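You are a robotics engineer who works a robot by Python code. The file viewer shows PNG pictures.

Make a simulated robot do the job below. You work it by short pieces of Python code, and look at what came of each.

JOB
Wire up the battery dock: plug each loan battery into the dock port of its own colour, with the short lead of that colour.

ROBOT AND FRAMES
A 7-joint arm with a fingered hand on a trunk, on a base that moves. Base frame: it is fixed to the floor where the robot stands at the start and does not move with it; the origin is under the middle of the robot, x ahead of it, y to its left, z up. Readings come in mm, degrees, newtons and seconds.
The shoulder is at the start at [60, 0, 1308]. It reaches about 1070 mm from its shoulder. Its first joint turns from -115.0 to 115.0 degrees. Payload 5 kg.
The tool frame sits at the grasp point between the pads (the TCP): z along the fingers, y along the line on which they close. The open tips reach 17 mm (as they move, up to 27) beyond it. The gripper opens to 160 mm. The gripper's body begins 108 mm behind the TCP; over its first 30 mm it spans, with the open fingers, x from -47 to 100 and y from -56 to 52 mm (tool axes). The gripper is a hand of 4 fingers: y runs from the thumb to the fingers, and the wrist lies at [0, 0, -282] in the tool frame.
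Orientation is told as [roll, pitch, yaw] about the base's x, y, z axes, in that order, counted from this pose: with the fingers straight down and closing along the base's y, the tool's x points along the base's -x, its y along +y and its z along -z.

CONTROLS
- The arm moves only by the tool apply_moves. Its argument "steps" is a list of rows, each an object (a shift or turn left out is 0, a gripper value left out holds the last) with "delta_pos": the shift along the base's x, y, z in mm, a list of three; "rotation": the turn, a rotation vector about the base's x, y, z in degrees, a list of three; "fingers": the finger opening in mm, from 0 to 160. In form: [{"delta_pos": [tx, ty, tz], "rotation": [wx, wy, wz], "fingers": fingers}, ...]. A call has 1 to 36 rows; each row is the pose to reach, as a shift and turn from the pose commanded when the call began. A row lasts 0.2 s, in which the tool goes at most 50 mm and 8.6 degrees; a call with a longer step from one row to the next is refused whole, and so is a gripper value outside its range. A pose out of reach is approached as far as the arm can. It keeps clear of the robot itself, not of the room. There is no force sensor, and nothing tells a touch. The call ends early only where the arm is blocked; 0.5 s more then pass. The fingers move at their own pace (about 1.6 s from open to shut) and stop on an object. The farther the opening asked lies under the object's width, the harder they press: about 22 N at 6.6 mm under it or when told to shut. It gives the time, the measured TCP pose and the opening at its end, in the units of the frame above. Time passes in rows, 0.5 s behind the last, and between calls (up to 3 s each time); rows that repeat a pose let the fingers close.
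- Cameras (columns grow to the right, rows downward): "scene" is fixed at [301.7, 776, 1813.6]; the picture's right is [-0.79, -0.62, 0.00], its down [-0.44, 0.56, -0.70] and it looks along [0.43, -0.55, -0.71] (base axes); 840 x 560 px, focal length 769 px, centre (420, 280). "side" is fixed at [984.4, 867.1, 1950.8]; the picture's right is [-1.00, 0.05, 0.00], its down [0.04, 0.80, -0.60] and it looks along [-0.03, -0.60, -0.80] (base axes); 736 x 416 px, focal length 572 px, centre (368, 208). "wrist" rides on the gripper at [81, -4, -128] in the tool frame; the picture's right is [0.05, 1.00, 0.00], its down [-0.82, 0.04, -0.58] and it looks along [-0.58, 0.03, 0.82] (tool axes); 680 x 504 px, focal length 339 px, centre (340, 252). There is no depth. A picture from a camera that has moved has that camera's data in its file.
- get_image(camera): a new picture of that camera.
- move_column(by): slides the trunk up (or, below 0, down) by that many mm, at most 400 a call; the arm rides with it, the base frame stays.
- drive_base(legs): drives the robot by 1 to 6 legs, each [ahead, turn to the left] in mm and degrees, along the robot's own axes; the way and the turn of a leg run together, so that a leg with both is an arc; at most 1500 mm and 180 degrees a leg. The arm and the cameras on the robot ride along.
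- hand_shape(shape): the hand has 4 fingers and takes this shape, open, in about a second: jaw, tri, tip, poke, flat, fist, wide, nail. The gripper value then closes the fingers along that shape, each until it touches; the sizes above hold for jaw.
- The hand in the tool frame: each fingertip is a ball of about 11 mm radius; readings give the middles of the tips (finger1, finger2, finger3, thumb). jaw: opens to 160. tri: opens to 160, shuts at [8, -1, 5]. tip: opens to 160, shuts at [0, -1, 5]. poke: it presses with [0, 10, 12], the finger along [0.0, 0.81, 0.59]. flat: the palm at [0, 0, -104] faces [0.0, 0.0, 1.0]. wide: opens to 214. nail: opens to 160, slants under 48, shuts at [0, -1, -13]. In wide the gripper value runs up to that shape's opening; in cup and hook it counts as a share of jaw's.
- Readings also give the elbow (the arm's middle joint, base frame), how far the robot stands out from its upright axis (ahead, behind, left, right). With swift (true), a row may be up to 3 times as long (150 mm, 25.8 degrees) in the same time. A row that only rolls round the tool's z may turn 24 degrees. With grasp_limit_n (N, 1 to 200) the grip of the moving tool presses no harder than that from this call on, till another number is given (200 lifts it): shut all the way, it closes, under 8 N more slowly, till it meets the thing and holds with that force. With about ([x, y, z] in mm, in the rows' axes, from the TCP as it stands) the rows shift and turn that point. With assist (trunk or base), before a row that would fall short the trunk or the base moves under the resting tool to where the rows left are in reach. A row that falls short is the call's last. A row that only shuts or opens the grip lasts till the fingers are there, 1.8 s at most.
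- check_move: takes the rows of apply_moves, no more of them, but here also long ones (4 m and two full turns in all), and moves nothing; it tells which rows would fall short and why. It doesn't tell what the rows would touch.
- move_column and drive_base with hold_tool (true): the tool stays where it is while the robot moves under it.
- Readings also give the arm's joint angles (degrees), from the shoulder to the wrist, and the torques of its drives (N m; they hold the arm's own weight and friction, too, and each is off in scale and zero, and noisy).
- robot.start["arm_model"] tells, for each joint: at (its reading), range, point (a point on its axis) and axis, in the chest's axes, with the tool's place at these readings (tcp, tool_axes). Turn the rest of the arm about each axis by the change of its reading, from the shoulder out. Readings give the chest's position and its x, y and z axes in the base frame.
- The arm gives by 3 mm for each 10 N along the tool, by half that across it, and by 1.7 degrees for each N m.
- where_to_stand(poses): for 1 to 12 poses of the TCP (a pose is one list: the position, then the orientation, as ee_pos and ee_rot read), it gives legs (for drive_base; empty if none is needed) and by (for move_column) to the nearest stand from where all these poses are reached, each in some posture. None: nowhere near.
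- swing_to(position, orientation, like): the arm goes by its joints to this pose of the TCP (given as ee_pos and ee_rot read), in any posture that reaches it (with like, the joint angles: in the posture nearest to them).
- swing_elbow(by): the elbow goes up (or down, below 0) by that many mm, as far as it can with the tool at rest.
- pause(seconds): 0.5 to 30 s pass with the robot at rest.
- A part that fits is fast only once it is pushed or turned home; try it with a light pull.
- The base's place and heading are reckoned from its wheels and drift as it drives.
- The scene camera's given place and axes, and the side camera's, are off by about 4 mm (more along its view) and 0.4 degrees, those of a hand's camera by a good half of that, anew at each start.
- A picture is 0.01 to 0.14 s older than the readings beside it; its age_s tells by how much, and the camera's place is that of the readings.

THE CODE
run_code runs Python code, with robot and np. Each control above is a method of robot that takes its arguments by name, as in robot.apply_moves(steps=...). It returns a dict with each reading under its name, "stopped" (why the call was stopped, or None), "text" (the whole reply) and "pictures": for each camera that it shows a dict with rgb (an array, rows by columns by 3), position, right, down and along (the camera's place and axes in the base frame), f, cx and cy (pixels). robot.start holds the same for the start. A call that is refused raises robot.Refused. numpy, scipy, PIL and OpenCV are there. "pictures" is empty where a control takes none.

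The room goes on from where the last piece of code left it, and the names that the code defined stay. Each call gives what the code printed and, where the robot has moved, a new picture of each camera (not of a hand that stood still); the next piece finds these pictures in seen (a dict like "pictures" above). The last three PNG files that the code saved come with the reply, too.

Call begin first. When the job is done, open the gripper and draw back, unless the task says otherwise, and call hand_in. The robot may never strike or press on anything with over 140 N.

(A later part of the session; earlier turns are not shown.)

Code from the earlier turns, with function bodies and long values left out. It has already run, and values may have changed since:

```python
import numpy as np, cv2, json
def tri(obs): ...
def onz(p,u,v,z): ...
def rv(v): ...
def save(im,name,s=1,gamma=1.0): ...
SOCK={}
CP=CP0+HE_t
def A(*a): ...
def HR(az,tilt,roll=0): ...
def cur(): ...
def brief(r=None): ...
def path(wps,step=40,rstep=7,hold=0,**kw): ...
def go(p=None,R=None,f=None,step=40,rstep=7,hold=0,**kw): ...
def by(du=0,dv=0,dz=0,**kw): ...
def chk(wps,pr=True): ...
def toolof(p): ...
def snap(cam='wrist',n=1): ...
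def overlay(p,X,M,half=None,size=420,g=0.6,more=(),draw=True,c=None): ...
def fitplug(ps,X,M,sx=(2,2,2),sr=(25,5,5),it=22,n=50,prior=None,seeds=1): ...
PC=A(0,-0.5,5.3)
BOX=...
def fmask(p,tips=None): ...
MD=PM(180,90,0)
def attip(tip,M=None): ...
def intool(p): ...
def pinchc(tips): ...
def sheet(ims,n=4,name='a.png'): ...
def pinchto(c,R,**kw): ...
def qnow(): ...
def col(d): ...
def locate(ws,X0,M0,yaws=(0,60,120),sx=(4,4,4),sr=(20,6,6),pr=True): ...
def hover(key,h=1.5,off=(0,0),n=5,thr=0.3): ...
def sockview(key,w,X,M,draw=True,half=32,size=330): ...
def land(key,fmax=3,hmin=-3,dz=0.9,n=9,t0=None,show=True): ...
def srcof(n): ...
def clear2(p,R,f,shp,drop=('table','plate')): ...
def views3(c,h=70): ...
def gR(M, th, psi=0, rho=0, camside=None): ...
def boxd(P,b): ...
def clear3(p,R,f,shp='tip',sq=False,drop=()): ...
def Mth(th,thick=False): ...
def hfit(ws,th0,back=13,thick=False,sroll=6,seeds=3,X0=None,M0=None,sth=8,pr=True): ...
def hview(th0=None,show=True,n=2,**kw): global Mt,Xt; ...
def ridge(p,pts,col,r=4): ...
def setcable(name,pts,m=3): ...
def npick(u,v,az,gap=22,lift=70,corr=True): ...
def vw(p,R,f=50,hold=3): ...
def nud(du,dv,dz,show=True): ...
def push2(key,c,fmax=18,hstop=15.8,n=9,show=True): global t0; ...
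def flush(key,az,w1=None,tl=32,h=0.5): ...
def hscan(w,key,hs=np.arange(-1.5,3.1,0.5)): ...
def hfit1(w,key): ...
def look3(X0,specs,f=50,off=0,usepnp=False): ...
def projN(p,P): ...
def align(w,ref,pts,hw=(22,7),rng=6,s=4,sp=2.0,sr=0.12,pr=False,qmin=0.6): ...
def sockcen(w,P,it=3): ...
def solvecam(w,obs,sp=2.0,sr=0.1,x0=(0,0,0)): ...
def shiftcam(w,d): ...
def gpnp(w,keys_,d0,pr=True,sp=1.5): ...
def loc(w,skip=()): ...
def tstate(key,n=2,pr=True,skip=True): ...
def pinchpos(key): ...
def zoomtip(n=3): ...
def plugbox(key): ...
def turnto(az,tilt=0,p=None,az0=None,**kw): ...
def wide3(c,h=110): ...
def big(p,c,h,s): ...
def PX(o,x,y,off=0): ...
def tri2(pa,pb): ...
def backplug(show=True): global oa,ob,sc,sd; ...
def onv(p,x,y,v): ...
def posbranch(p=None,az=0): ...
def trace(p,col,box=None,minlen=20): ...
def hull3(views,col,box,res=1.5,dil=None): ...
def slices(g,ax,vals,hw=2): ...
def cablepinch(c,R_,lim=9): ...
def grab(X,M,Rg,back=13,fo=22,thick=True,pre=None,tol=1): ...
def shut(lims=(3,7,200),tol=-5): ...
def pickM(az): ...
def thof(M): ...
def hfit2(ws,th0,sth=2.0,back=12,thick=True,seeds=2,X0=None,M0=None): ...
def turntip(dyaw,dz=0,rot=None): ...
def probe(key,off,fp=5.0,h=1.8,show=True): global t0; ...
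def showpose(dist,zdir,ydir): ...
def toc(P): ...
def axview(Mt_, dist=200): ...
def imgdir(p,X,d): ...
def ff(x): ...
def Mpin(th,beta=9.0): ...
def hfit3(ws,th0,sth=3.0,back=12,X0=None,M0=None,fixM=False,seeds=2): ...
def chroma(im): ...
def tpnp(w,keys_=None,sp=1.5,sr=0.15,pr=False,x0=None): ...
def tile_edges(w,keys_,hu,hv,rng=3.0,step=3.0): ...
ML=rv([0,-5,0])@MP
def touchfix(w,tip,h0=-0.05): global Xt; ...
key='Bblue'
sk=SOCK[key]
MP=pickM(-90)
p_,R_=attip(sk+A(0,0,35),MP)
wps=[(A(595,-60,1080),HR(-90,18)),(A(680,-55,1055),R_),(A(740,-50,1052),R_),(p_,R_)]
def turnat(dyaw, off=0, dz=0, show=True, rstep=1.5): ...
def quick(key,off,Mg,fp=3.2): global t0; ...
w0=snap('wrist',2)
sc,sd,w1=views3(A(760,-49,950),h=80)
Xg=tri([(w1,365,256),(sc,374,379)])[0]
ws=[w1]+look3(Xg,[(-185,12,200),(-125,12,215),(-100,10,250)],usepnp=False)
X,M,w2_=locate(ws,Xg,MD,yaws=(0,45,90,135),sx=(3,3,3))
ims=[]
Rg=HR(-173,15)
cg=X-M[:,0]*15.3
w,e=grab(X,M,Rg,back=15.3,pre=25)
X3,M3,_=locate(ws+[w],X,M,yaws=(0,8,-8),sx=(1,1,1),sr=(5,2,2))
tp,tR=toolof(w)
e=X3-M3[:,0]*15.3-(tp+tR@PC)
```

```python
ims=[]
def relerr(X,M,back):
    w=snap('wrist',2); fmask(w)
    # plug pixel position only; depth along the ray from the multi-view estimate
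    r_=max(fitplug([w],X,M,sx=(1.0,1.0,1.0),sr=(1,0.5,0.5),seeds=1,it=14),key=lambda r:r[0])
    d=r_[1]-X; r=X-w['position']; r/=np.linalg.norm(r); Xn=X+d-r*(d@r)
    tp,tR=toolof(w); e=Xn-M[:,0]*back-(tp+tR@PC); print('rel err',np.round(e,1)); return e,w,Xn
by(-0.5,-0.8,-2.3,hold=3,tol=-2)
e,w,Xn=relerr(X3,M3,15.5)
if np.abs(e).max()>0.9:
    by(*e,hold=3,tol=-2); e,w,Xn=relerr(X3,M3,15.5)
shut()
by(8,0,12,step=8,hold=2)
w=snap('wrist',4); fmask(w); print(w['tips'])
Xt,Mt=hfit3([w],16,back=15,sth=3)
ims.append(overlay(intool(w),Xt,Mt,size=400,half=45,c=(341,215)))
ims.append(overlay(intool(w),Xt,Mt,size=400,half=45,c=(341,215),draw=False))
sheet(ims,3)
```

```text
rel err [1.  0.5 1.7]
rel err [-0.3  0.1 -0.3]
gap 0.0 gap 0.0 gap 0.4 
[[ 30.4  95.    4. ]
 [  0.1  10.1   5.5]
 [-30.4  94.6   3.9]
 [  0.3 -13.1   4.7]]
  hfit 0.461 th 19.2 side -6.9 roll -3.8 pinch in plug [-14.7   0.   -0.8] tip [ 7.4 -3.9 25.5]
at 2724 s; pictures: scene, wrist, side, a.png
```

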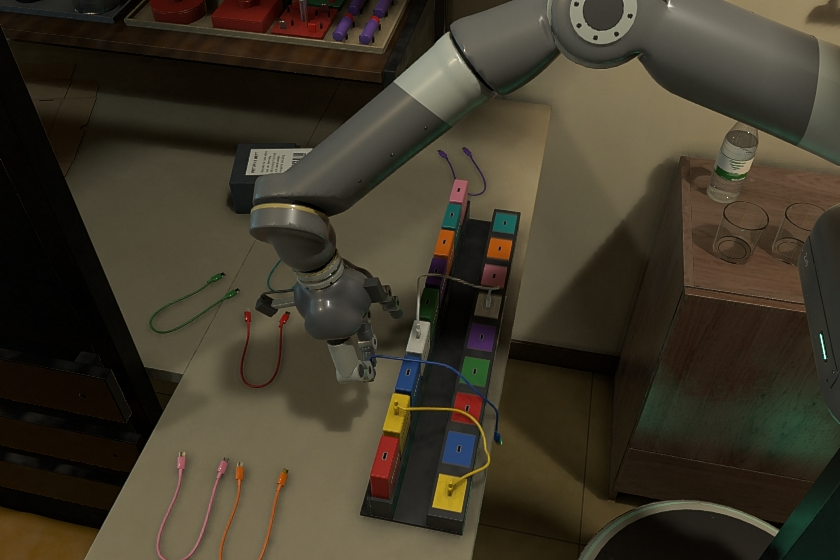

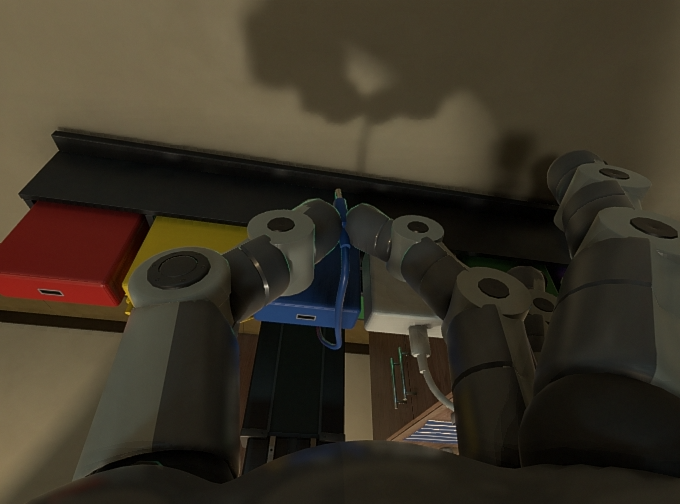

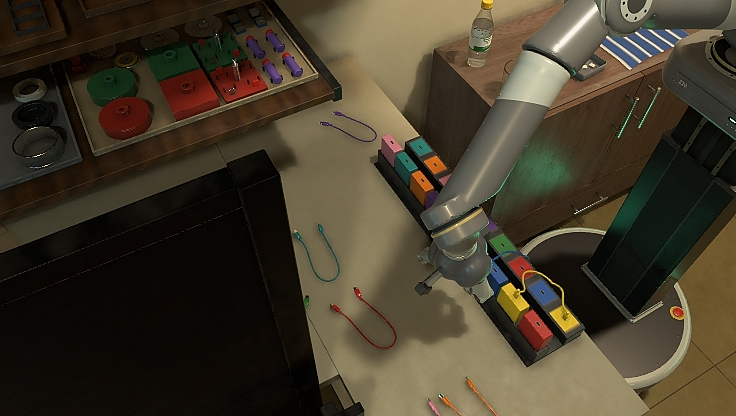

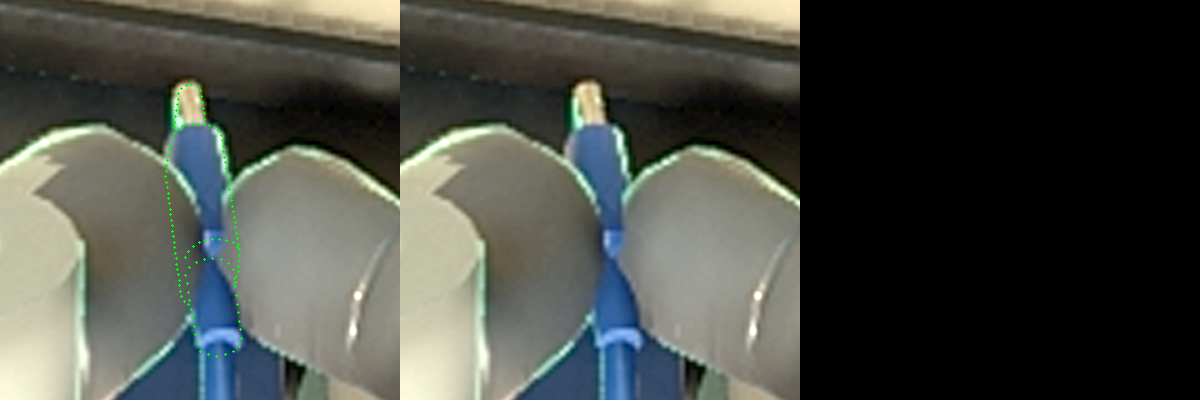

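```python
ims=[]
go(A(800,-55,1040),HR(-165,12),step=20); go(A(730,-50,1140),HR(-150,8),step=25); go(A(650,-40,1220),HR(-130,5),step=25,hold=1)
turnto(-20,tilt=5,p=A(620,-20,1220),step=25)
turnto(85,tilt=15,p=A(595,30,1190),step=25); go(hold=3); brief()
key='Pblue'; sk=SOCK[key]
w=snap('wrist',4); fmask(w)
Xt,Mt=hfit3([w],17,back=15,sth=2,X0=Xt,M0=Mt)
MP=pickM(90); ML=rv([0,-4,0])@MP
for d in (0,3,4): print(d,clear3(*attip(sk+A(0,0,-d),ML),0,sq=True,drop=('bar',)),clear3(*attip(sk+A(0,0,-d),ML),0,sq=True,drop=('bats',)))
p_,R_=attip(sk+A(0,0,40),ML)
wps=[(A(585,30,1040),HR(88,18)),(A(630,25,1000),R_),(p_,R_)]
def LOC(w,skip): return tpnp(w)
if chk(wps):
    path(wps,step=18,hold=1); go(*attip(sk+A(0,0,8),ML),step=12,hold=2,tol=-1); brief()
    w,Xa,Ma,tip=hover(key,h=2.5,off=(0,0),thr=0.3); ims.append(sockview(key,w,Xa,Ma,True))
    w,Xa,Ma,tip,F,t0=land(key,fmax=2.5,hmin=-2.5,n=7,dz=0.8,show=False); ims.append(sockview(key,w,Xa,Ma,True)); ims.append(sockview(key,w,Xa,Ma,False))
    sheet(ims,4)
```

```text
Traceback (most recent call last):
  File "code380", line 2, in <module>
    go(A(800,-55,1040),HR(-165,12),step=20); go(A(730,-50,1140),HR(-150,8),step=25); go(A(650,-40,1220),HR(-130,5),step=25,hold=1)
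    ~~^^^^^^^^^^^^^^^^^^^^^^^^^^^^^^^^^^^^^
RuntimeError: would touch (2.5, 'f3s', 'archW3') at row 2 [ 808.  -56. 1022.]
at 2724 s; pictures: none, as the robot has not moved
```

```python
brief()
print(cur()); print(qnow())
for n in ['go','run','turnto','hfit3','pickM','attip','hover','land','nud','push2','clear3','tpnp','tstate','unload','flush','plugbox']:
    try: print(srcof(globals()[n]))
    except Exception as e: print(n,'ERR',e)
```

```text
t 2723.7 at [832.2 -61.6 969. ] err [-0.7 -1.1 -0.2] rerr [0.2 0.1 0. ] gap 0.4 q [ 14  70  28  68 -53  77  81] elb [ 599. -147. 1468.] 
(array([832.84, -60.54, 969.18]), array([[ 0.96,  0.12, -0.26],
       [ 0.12, -0.99, -0.03],
       [-0.26, -0.  , -0.97]]))
[13.8, 70.2, 28.5, 67.9, -53.1, 76.7, 80.6]
go ERR <function go at 0x7f6cee35d760>
run ERR <function run at 0x7f6cee3bb6a0>
turnto ERR <function turnto at 0x7f6ced22a480>
hfit3 ERR <function hfit3 at 0x7f6ced1da840>
pickM ERR <function pickM at 0x7f6ced229e40>
attip ERR <function attip at 0x7f6cee3d59e0>
hover ERR <function hover at 0x7f6ced19dc60>
land ERR <function land at 0x7f6ced1b1760>
nud ERR <function nud at 0x7f6ced1d99e0>
push2 ERR <function push2 at 0x7f6ced167100>
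clear3 ERR <function clear3 at 0x7f6ced1b2fc0>
tpnp ERR <function tpnp at 0x7f6ced22be20>
tstate ERR <function tstate at 0x7f6ced1ab600>
unload ERR <function unload at 0x7f6ced19cf40>
flush ERR <function flush at 0x7f6ced1ab1a0>
plugbox ERR <function plugbox at 0x7f6ced1d8220>
at 2724 s; pictures: none, as the robot has not moved
```

```python
for n in ['go','run','path','turnto','hfit3','pickM','attip','hover','land','nud','push2','clear3','tpnp','tstate','unload','flush','plugbox']:
    try: print(srcof(n))
    except Exception as e: print(n,'ERR',repr(e))
```

```text
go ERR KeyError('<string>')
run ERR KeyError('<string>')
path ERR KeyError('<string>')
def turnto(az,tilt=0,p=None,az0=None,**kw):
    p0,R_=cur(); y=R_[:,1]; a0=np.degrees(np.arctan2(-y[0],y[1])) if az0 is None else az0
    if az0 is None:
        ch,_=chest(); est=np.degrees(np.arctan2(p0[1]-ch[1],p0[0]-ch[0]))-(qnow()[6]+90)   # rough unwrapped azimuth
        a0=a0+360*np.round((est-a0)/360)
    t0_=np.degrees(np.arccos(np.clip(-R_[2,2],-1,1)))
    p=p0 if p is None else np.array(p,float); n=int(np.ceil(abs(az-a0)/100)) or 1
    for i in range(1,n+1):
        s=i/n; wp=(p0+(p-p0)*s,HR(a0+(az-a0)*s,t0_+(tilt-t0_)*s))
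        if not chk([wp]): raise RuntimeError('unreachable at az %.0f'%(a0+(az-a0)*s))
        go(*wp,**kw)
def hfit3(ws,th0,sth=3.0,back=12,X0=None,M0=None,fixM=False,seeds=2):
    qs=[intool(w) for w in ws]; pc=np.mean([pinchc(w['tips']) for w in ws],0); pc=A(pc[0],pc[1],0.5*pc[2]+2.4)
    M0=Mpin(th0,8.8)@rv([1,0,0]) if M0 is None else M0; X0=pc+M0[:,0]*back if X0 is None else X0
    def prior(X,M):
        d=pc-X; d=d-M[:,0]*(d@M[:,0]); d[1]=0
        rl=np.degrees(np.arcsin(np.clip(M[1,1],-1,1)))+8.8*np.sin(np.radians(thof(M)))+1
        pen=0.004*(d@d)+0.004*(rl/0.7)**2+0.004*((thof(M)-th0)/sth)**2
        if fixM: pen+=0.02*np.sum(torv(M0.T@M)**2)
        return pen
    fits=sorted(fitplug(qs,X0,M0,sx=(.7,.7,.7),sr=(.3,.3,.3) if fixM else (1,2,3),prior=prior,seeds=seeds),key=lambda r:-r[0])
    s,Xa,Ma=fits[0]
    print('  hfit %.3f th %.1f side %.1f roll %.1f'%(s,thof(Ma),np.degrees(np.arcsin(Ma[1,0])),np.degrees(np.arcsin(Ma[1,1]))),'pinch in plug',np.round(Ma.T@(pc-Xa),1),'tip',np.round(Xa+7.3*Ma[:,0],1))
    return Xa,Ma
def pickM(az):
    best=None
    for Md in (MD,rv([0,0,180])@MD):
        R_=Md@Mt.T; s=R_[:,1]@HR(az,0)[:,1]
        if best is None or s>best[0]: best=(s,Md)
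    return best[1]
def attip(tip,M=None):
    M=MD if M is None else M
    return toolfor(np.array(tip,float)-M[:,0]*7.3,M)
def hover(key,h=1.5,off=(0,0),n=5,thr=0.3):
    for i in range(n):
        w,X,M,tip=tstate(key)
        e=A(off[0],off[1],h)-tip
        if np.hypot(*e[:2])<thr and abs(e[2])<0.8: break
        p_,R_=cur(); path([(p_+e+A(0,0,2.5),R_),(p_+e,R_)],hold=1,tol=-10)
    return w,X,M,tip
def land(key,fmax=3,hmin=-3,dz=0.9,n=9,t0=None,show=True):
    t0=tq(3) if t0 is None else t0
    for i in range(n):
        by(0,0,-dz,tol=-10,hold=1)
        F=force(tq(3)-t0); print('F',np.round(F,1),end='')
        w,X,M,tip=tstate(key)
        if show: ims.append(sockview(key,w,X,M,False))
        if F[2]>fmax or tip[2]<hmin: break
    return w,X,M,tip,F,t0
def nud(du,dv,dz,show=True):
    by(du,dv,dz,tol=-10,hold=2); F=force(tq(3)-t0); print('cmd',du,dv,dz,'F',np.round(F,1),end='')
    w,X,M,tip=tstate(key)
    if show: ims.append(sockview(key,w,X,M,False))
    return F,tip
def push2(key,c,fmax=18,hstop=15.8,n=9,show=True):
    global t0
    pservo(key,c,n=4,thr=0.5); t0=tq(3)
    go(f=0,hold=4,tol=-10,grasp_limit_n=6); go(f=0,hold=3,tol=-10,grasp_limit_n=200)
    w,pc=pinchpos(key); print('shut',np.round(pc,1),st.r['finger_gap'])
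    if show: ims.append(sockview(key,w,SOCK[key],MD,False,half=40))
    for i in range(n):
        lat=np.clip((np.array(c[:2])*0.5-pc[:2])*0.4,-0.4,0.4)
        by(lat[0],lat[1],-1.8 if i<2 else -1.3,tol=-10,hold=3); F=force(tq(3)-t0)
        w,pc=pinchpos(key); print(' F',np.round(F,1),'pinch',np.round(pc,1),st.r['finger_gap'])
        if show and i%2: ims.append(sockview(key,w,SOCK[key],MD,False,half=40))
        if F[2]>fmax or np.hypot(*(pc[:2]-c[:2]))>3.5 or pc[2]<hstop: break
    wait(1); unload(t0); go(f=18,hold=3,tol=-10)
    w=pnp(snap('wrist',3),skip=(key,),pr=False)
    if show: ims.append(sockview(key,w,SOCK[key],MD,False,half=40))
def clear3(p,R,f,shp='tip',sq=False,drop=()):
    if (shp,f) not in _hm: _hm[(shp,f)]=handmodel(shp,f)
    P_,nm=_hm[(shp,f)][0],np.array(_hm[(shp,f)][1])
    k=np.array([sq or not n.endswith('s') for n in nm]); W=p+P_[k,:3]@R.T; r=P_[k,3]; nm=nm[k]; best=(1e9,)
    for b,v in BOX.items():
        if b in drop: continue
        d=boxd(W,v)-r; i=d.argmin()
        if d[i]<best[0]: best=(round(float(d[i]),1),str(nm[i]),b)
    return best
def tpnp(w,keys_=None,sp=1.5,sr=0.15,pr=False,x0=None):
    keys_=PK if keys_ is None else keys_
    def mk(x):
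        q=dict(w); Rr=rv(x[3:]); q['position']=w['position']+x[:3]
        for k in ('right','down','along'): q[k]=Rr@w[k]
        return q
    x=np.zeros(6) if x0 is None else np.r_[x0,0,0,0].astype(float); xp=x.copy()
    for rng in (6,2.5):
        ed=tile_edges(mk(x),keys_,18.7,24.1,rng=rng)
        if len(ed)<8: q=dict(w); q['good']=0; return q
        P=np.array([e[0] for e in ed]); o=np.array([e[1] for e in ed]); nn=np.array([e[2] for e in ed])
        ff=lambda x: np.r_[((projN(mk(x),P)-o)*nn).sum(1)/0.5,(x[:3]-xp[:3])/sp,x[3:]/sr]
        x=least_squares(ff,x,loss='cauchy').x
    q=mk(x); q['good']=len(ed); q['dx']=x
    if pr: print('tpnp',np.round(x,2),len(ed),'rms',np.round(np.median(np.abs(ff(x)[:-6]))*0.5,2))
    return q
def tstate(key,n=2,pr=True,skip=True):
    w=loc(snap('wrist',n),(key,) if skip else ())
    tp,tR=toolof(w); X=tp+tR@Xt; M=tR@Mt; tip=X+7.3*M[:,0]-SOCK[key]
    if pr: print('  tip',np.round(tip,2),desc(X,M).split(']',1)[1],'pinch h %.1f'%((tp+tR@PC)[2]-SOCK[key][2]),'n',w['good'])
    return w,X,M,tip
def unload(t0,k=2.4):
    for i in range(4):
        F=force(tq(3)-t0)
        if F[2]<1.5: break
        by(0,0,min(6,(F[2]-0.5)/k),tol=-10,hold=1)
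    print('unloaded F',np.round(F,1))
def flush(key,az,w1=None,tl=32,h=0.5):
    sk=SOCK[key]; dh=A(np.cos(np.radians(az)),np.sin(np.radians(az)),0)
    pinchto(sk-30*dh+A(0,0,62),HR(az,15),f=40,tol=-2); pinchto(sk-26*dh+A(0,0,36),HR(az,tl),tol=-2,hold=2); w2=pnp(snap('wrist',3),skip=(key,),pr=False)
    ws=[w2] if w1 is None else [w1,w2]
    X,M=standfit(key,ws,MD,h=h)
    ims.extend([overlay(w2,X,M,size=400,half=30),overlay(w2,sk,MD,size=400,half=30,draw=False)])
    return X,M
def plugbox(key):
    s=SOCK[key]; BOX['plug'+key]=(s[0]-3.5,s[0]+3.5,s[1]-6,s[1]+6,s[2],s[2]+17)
at 2724 s; pictures: none, as the robot has not moved
```

```python
import inspect
p_,R_=cur()
go(A(835,-60,1080),R_); brief()
go(A(730,-50,1140),HR(-165,12)); go(A(650,-40,1220),HR(-165,10)); brief()
```

```text
t 2724.8 at [ 835.2  -59.5 1081.7] err [0.2 0.5 1.7] rerr [ 0.1 -0.1  0.1] gap 0.4 q [ 16  60  31  71 -53  86  76] elb [ 567. -154. 1536.] 
t 2728.1 at [ 646.1  -39.  1219.8] err [-3.9  1.  -0.2] rerr [-0.1  0.2 -0.2] gap 0.4 q [ 33  23  46 114 -39  72  78] elb [ 387. -149. 1717.]
at 2728 s; pictures: scene, wrist, side
```

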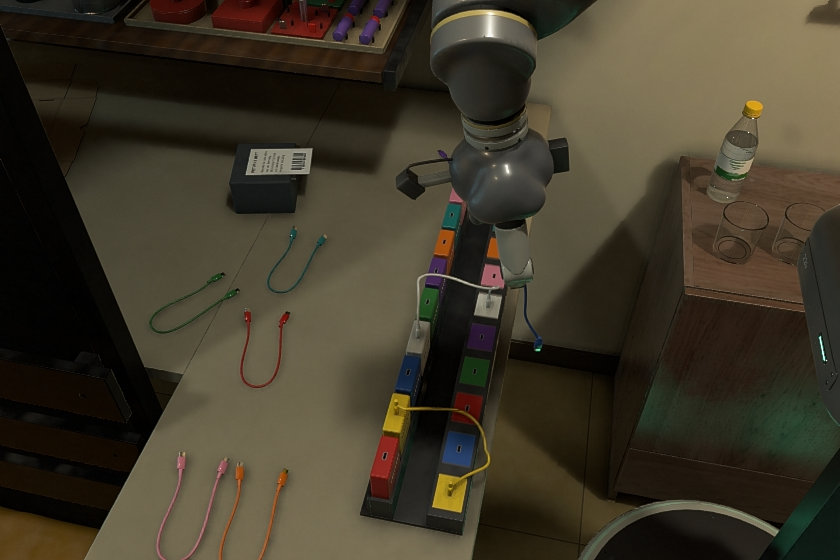

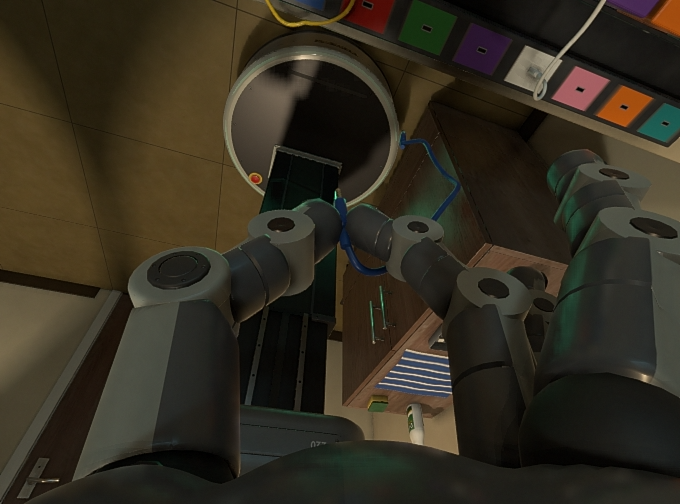

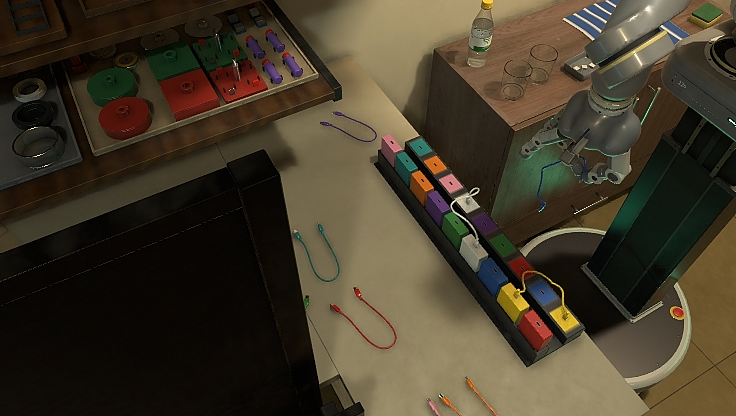

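```python
turnto(-20,5,p=(620,-20,1220)); turnto(85,15,p=(595,30,1190)); brief()
key='Pblue'; sk=SOCK[key]
w=snap('wrist',3)
Xt,Mt=hfit3([w],17,back=15,sth=2,X0=Xt,M0=Mt)
MP=pickM(90); ML=rv([0,-4,0])@MP
print(np.round(MP,2)); 
for nm,M_ in (('MP',MP),('ML',ML),('L2',rv([0,-6,0])@MP)):
    for d in (0,3,4.5):
        p_,R_=attip(sk+A(0,0,-d),M_)
        print(nm,d,clear3(p_,R_,0,sq=True),clear3(p_,R_,0,sq=True,drop=('bar','tiles','portbar')), np.round(R_[:,1],2),np.round(R_[:,2],2))
print(list(BOX.keys()))
ims=[overlay(intool(w),Xt,Mt,size=500,half=70)]
save(sheet(ims,1))
```

```text
every row is in reach
every row is in reach
every row is in reach
every row is in reach
t 2742.0 at [ 594.9   29.8 1190.6] err [-0.1 -0.2  0.6] rerr [-0.1  0.  -0.1] gap 0.3 q [  68   52   92  134  -68   61 -135] elb [ 377. -344. 1608.] 
  hfit 0.449 th 16.9 side -4.3 roll -3.5 pinch in plug [-15.6  -0.3  -1. ] tip [ 6.6 -3.2 26.8]
[[ 0.  0.  1.]
 [-0.  1. -0.]
 [-1.  0.  0.]]
MP 0 (4.6, 'thnail', 'bar') (6.9, 'th', 'bats') [-1.   -0.06  0.08] [-0.09  0.29 -0.95]
MP 3 (1.6, 'thnail', 'bar') (4.7, 'th', 'bats') [-1.   -0.06  0.08] [-0.09  0.29 -0.95]
MP 4.5 (0.1, 'thnail', 'bar') (3.7, 'th', 'bats') [-1.   -0.06  0.08] [-0.09  0.29 -0.95]
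ML 0 (5.1, 'f2nail', 'bar') (13.5, 'th', 'bats') [-1.   -0.06  0.01] [-0.02  0.29 -0.96]
ML 3 (2.1, 'f2nail', 'bar') (11.4, 'th', 'bats') [-1.   -0.06  0.01] [-0.02  0.29 -0.96]
ML 4.5 (0.6, 'f2nail', 'bar') (10.5, 'th', 'bats') [-1.   -0.06  0.01] [-0.02  0.29 -0.96]
L2 0 (4.6, 'f2nail', 'bar') (16.8, 'th', 'bats') [-1.   -0.06 -0.03] [ 0.01  0.29 -0.96]
L2 3 (1.6, 'f2nail', 'bar') (14.8, 'th', 'bats') [-1.   -0.06 -0.03] [ 0.01  0.29 -0.96]
L2 4.5 (0.1, 'f2nail', 'bar') (13.8, 'th', 'bats') [-1.   -0.06 -0.03] [ 0.01  0.29 -0.96]
['table2', 'bar', 'holder', 'bats', 'wall', 'rail', 'panel', 'printer', 'cab', 'bottle', 'apron', 'shelf', 'archW0', 'archW1', 'archW2', 'archW3', 'archW4', 'archW5', 'archW6', 'archW7', 'archW8', 'archW9', 'archW10', 'archW11', 'archW12', 'archW13', 'table', 'plate', 'plugBwhite', 'plugByellow', 'plugPyellow', 'plugPwhite']
Traceback (most recent call last):
  File "code384", line 13, in <module>
    save(sheet(ims,1))
    ~~~~^^^^^^^^^^^^^^
TypeError: save() missing 1 required positional argument: 'name'
at 2743 s; pictures: scene, wrist, side, a.png
```

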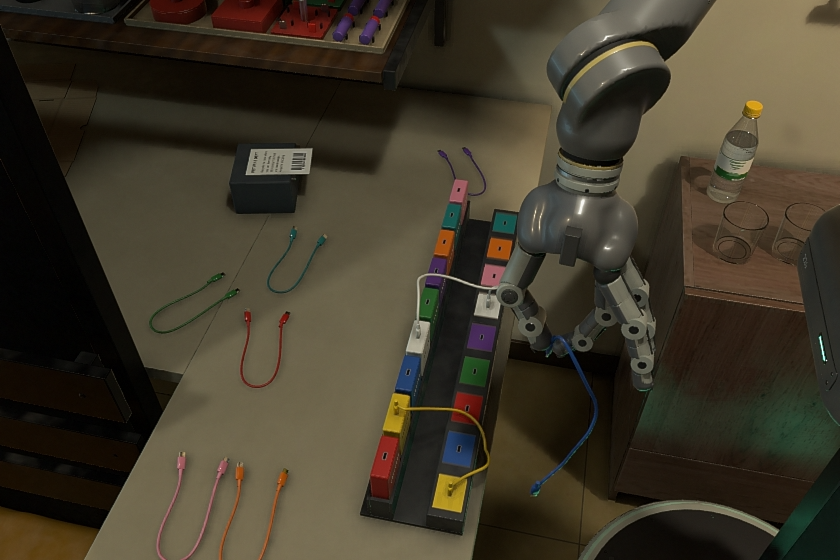

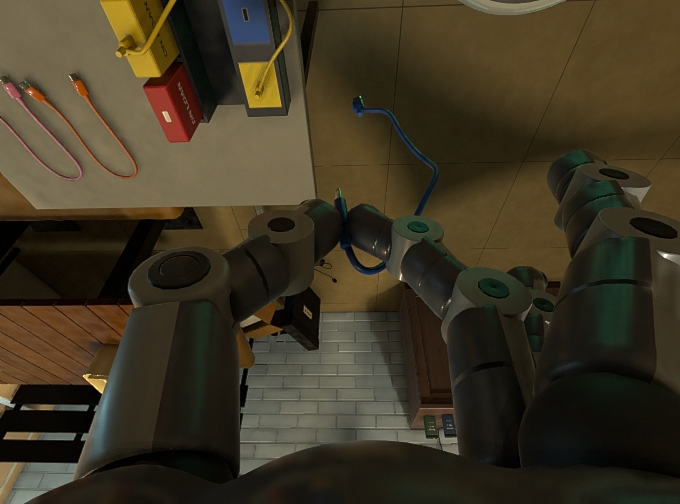

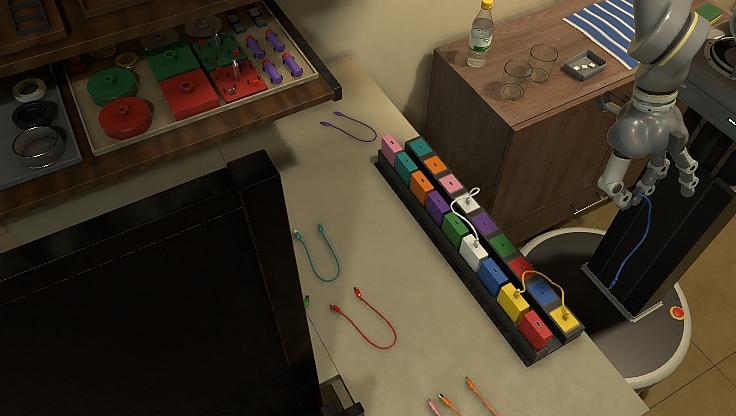

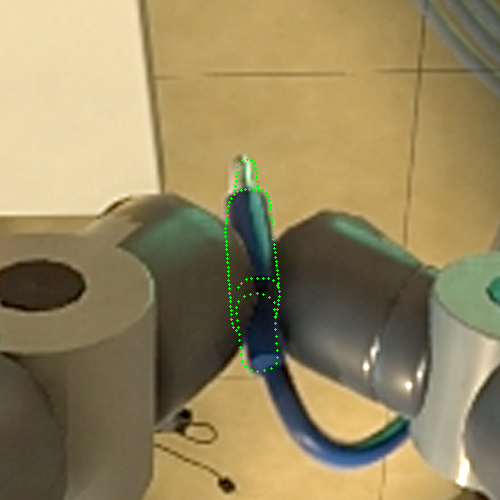

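```python
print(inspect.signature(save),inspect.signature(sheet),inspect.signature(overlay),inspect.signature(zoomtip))
ML=rv([0,-3,0])@MP
go(A(585,30,1040),HR(88,18)); go(A(630,25,1000),HR(88,18))
go(*attip(sk+A(0,0,40),ML),hold=2); brief()
def LOC(w,skip): return tpnp(w)
w=snap('wrist',4)
ims=[overlay(intool(w),Xt,Mt,size=500,half=35),overlay(intool(w),Xt,Mt,size=500,half=35,draw=False)]
sheet(ims,2)
```

```text
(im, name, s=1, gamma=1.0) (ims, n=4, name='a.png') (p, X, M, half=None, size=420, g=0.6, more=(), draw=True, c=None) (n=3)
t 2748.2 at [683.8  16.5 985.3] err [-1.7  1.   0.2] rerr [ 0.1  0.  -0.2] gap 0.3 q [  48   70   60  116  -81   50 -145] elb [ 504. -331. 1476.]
at 2750 s; pictures: scene, wrist, side, a.png
```

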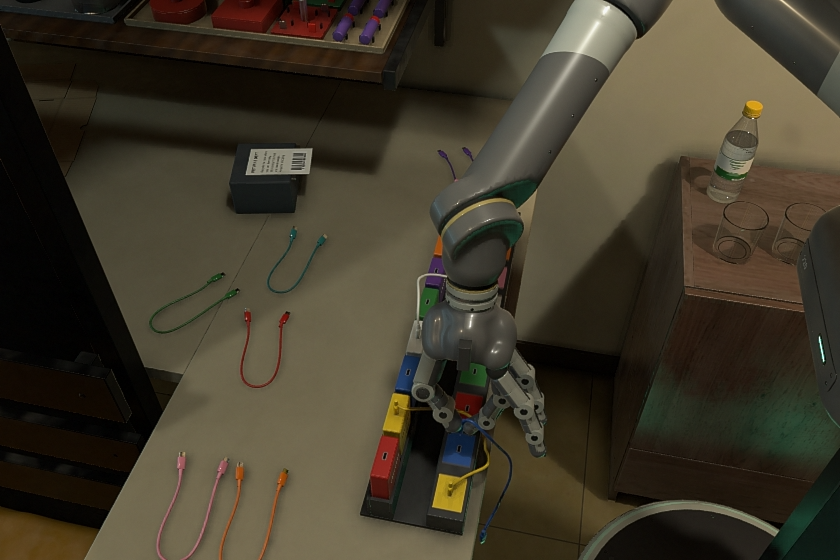

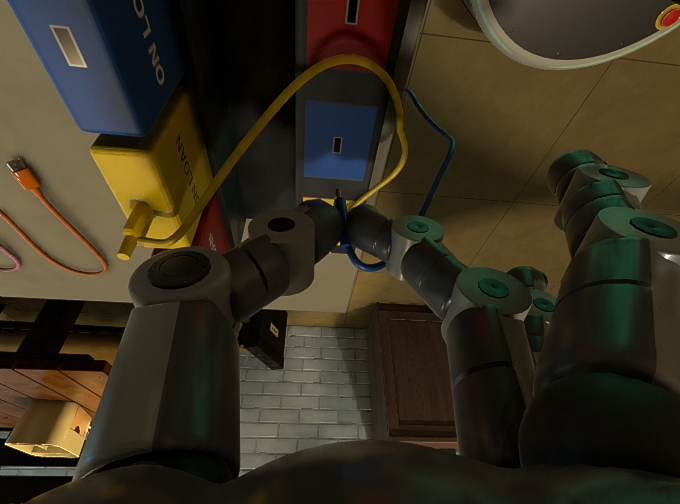

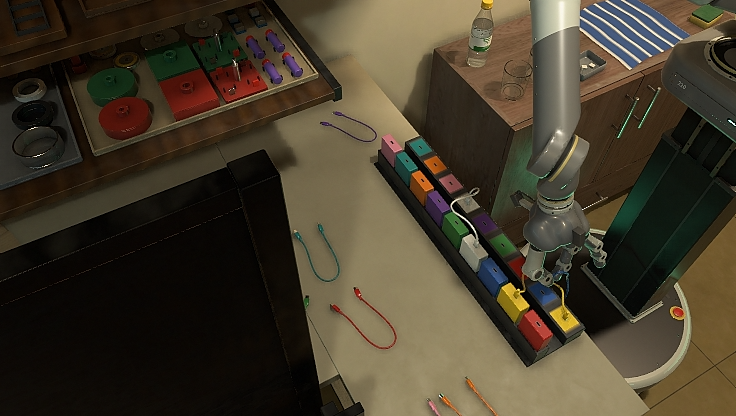

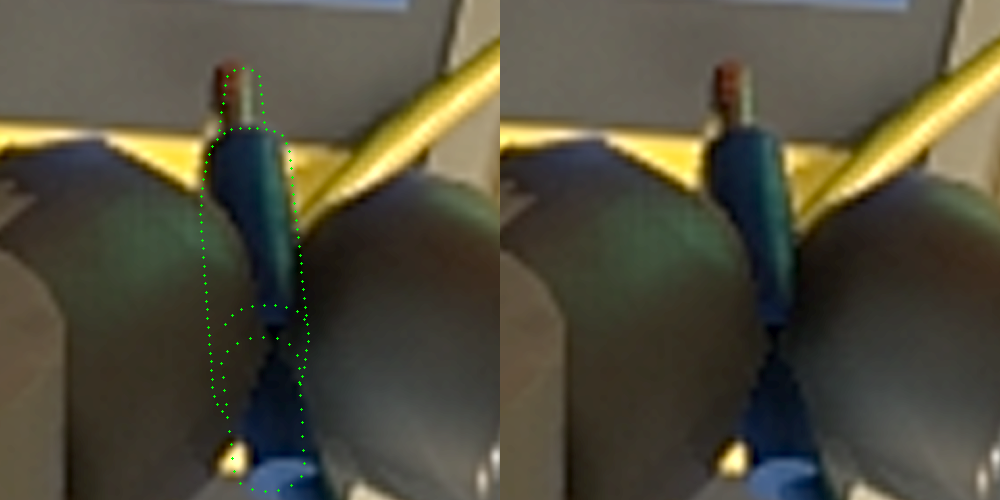

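```python
w_a=w
Xb,Mb=hfit3([w],17,back=15,sth=2,seeds=4)
ims=[overlay(intool(w),Xb,Mb,size=500,half=35)]
print(srcof('zoomtip')); print(srcof('touchfix')); print(srcof('Mpin'))
sheet(ims,2)
```

```text
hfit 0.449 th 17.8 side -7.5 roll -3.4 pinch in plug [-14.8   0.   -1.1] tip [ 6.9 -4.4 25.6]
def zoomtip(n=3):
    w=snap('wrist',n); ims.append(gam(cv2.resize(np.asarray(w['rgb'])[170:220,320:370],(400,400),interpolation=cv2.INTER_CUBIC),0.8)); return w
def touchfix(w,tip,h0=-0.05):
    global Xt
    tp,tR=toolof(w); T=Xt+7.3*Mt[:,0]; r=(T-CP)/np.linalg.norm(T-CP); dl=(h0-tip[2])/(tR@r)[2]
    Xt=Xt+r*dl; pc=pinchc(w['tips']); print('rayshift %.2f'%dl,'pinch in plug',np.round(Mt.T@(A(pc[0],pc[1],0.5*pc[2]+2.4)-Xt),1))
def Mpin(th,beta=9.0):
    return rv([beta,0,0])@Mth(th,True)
at 2750 s; pictures: a.png
```

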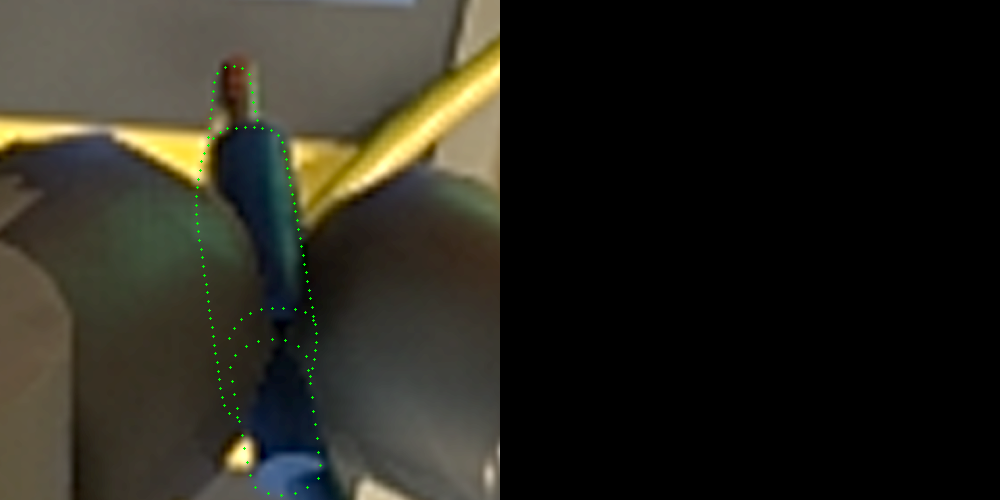

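```python
qi=intool(w_a)
def imshift(dx,dy):
    # shift in-hand plug by image px (right,down)
    global Xt
    d=np.linalg.norm(Xt+7.3*Mt[:,0]-CP); Xt=Xt+(qi['right']*dx+qi['down']*dy)*((Xt+7.3*Mt[:,0]-CP)@qi['along'])/339
Xt,Mt=Xb,Mb; imshift(0.1,-1.2)
MP=pickM(90); ML=rv([0,-4,0])@MP
for d in (0,3,4.5):
    p_,R_=attip(sk+A(0,0,-d),ML); print(d,clear3(p_,R_,0,sq=True),clear3(p_,R_,0,sq=True,drop=('bar',)), np.round(R_[:,1],2))
ims=[overlay(qi,Xt,Mt,size=330,half=35)]
go(*attip(sk+A(0,0,8),ML),hold=1,tol=-2)
w,X,M,tip=hover(key,h=2.5)
ims.append(sockview(key,w,X,M,True)); ims.append(sockview(key,w,X,M,False))
sheet(ims,3)
```

```text
0 (4.3, 'thnail', 'bar') (8.5, 'th', 'bats') [-1.   -0.06  0.06]
3 (1.3, 'thnail', 'bar') (6.5, 'th', 'bats') [-1.   -0.06  0.06]
4.5 (-0.2, 'thnail', 'bar') (5.6, 'th', 'bats') [-1.   -0.06  0.06]
  tip [-1.04  0.44  8.05]  lean [-4.2  0.1] yaw -0.1 pinch h 30.2 n 76
  tip [ 0.64 -0.26  2.9 ]  lean [-4.2  0.1] yaw -0.1 pinch h 25.0 n 77
  tip [-0.19  0.13  2.85]  lean [-4.3  0.1] yaw -0.1 pinch h 25.0 n 80
at 2754 s; pictures: scene, wrist, side, a.png
```

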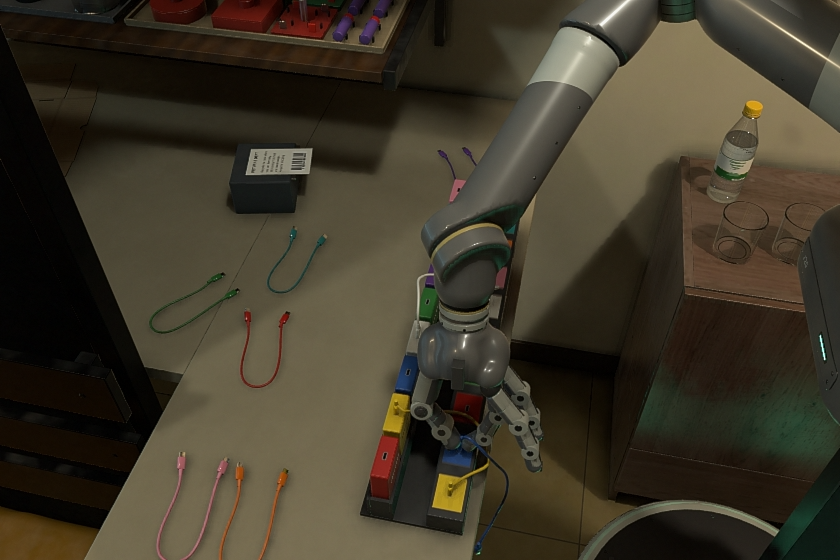

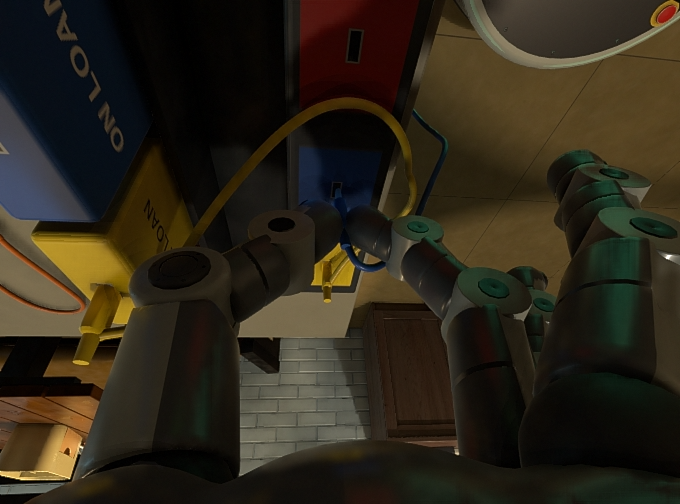

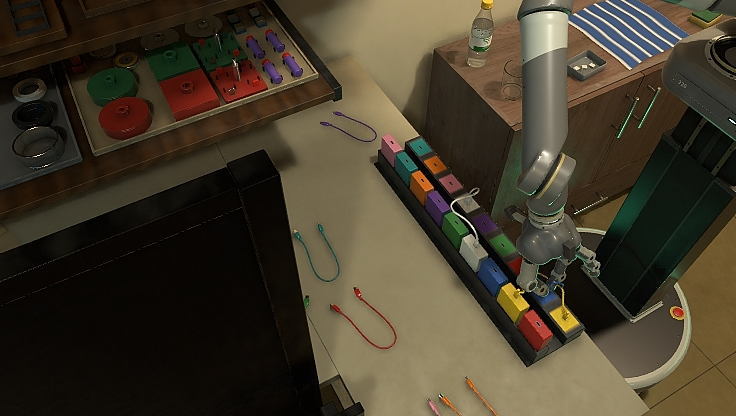

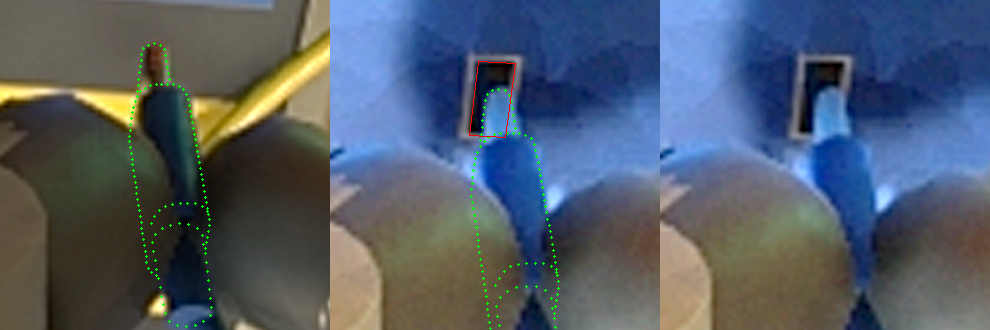

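```python
imshift(0.3,0)
ims=[]
w,X,M,tip,F,t0=land(key,fmax=3,hmin=-2.5,dz=0.9,n=7)
sheet(ims,4)
```

```text
F [0.2 0.2 0.9]  tip [-0.21 -0.01  2.01]  lean [-4.3  0.1] yaw -0.1 pinch h 24.1 n 77
F [-0.3  0.3  3.4]  tip [-0.08 -0.85  1.7 ]  lean [-4.2  0. ] yaw -0.1 pinch h 23.8 n 77
at 2760 s; pictures: scene, wrist, side, a.png
```

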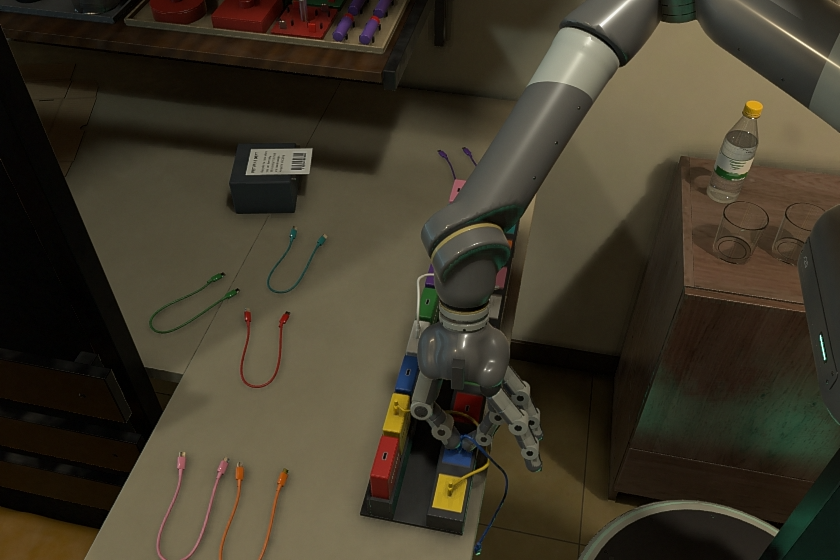

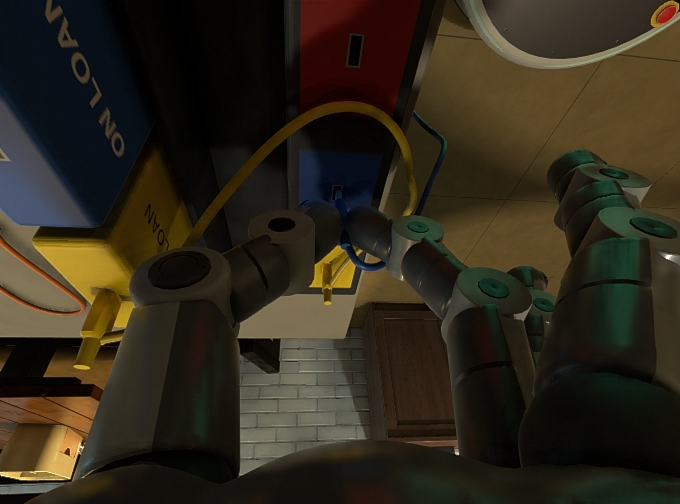

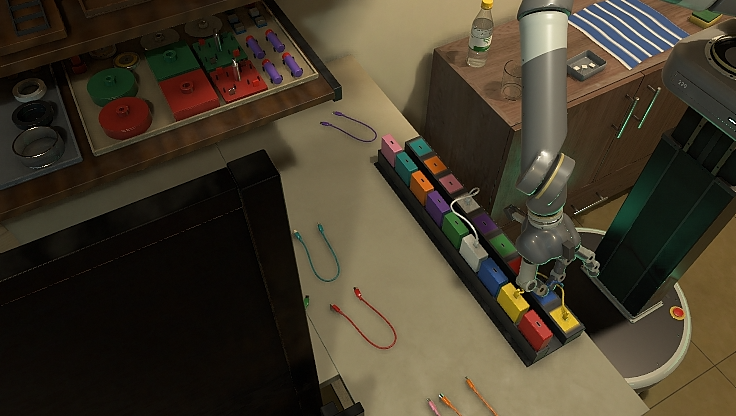

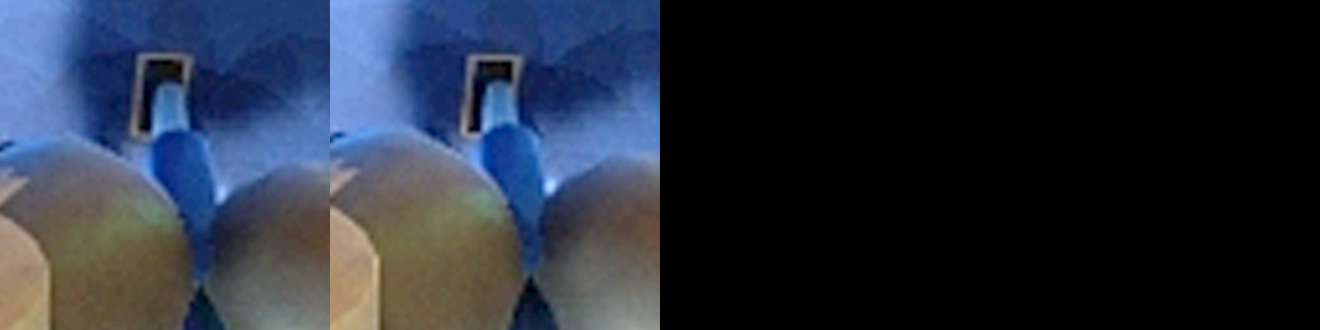

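```python
ims=[]
F,tip=nud(0,-0.4,-0.8)
if F[2]<6: F,tip=nud(0,-0.3,-0.8)
w,X,M,tip=tstate(key); ims.append(sockview(key,w,X,M,True))
sheet(ims,4)
```

```text
cmd 0 -0.4 -0.8 F [-0.3  0.3  3.8]  tip [-0.09 -0.93  1.64]  lean [-4.2  0. ] yaw -0.1 pinch h 23.8 n 78
cmd 0 -0.3 -0.8 F [-0.3 -0.   5.8]  tip [-0.04 -1.01  1.4 ]  lean [-4.2  0. ] yaw -0.1 pinch h 23.5 n 77
  tip [-0.04 -1.    1.41]  lean [-4.2  0. ] yaw -0.1 pinch h 23.5 n 78
at 2764 s; pictures: scene, wrist, side, a.png
```

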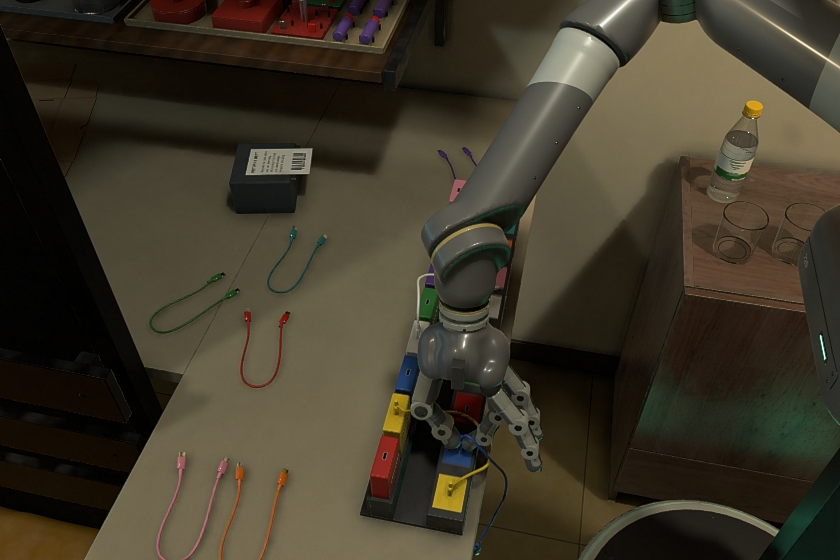

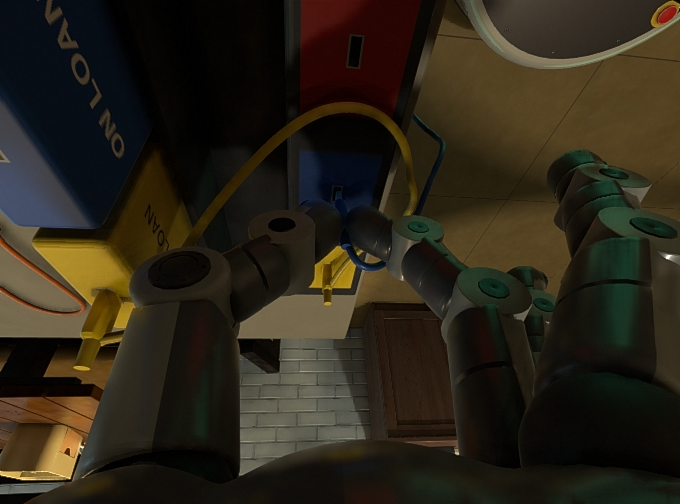

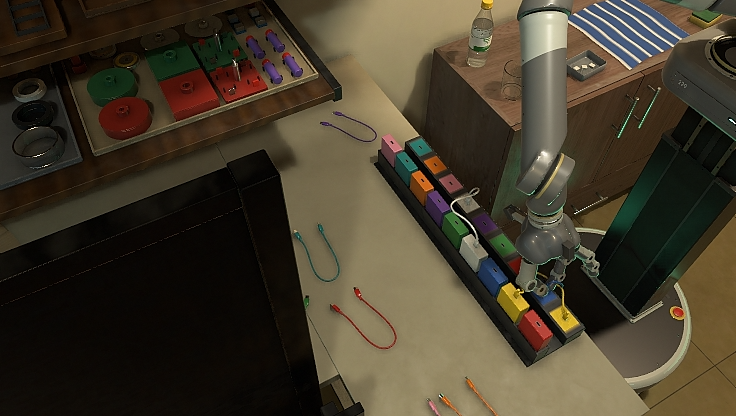

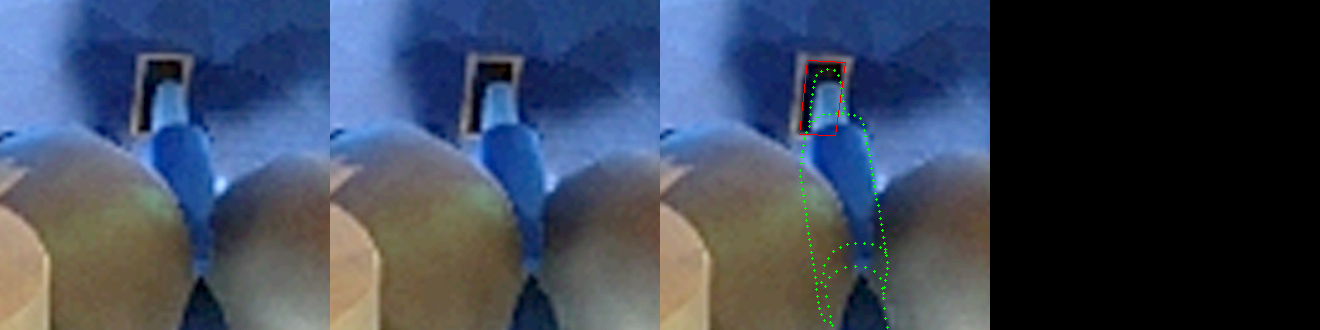

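```python
ims=[]
wc=w
def tipat(w,dx,dy,h=0.0):
    # real tip = model tip shifted by px, on plane h above socket
    tp,tR=toolof(w); T=tp+tR@(Xt+7.3*Mt[:,0]); px=projN(w,T[None])[0]+A(dx,dy)
    P=onz(w,px[0],px[1],sk[2]+h); return P-sk, tR.T@(P-tp)
print(tipat(wc,0.2,2.6), Xt+7.3*Mt[:,0], pinchc(wc['tips']))
by(0,0.8,4.5,tol=-10,hold=2)
w,X,M,tip=tstate(key); ims.append(sockview(key,w,X,M,True)); ims.append(sockview(key,w,X,M,False))
sheet(ims,4)
```

```text
(array([-0.49,  2.08,  0.  ]), array([ 4.87, -4.07, 28.28])) [ 7.4  -4.27 25.98] [ 0.19 -0.49  5.13]
  tip [ 0.16 -0.23  3.78]  lean [-4.3  0.1] yaw -0.1 pinch h 25.9 n 75
at 2765 s; pictures: scene, wrist, side, a.png
```

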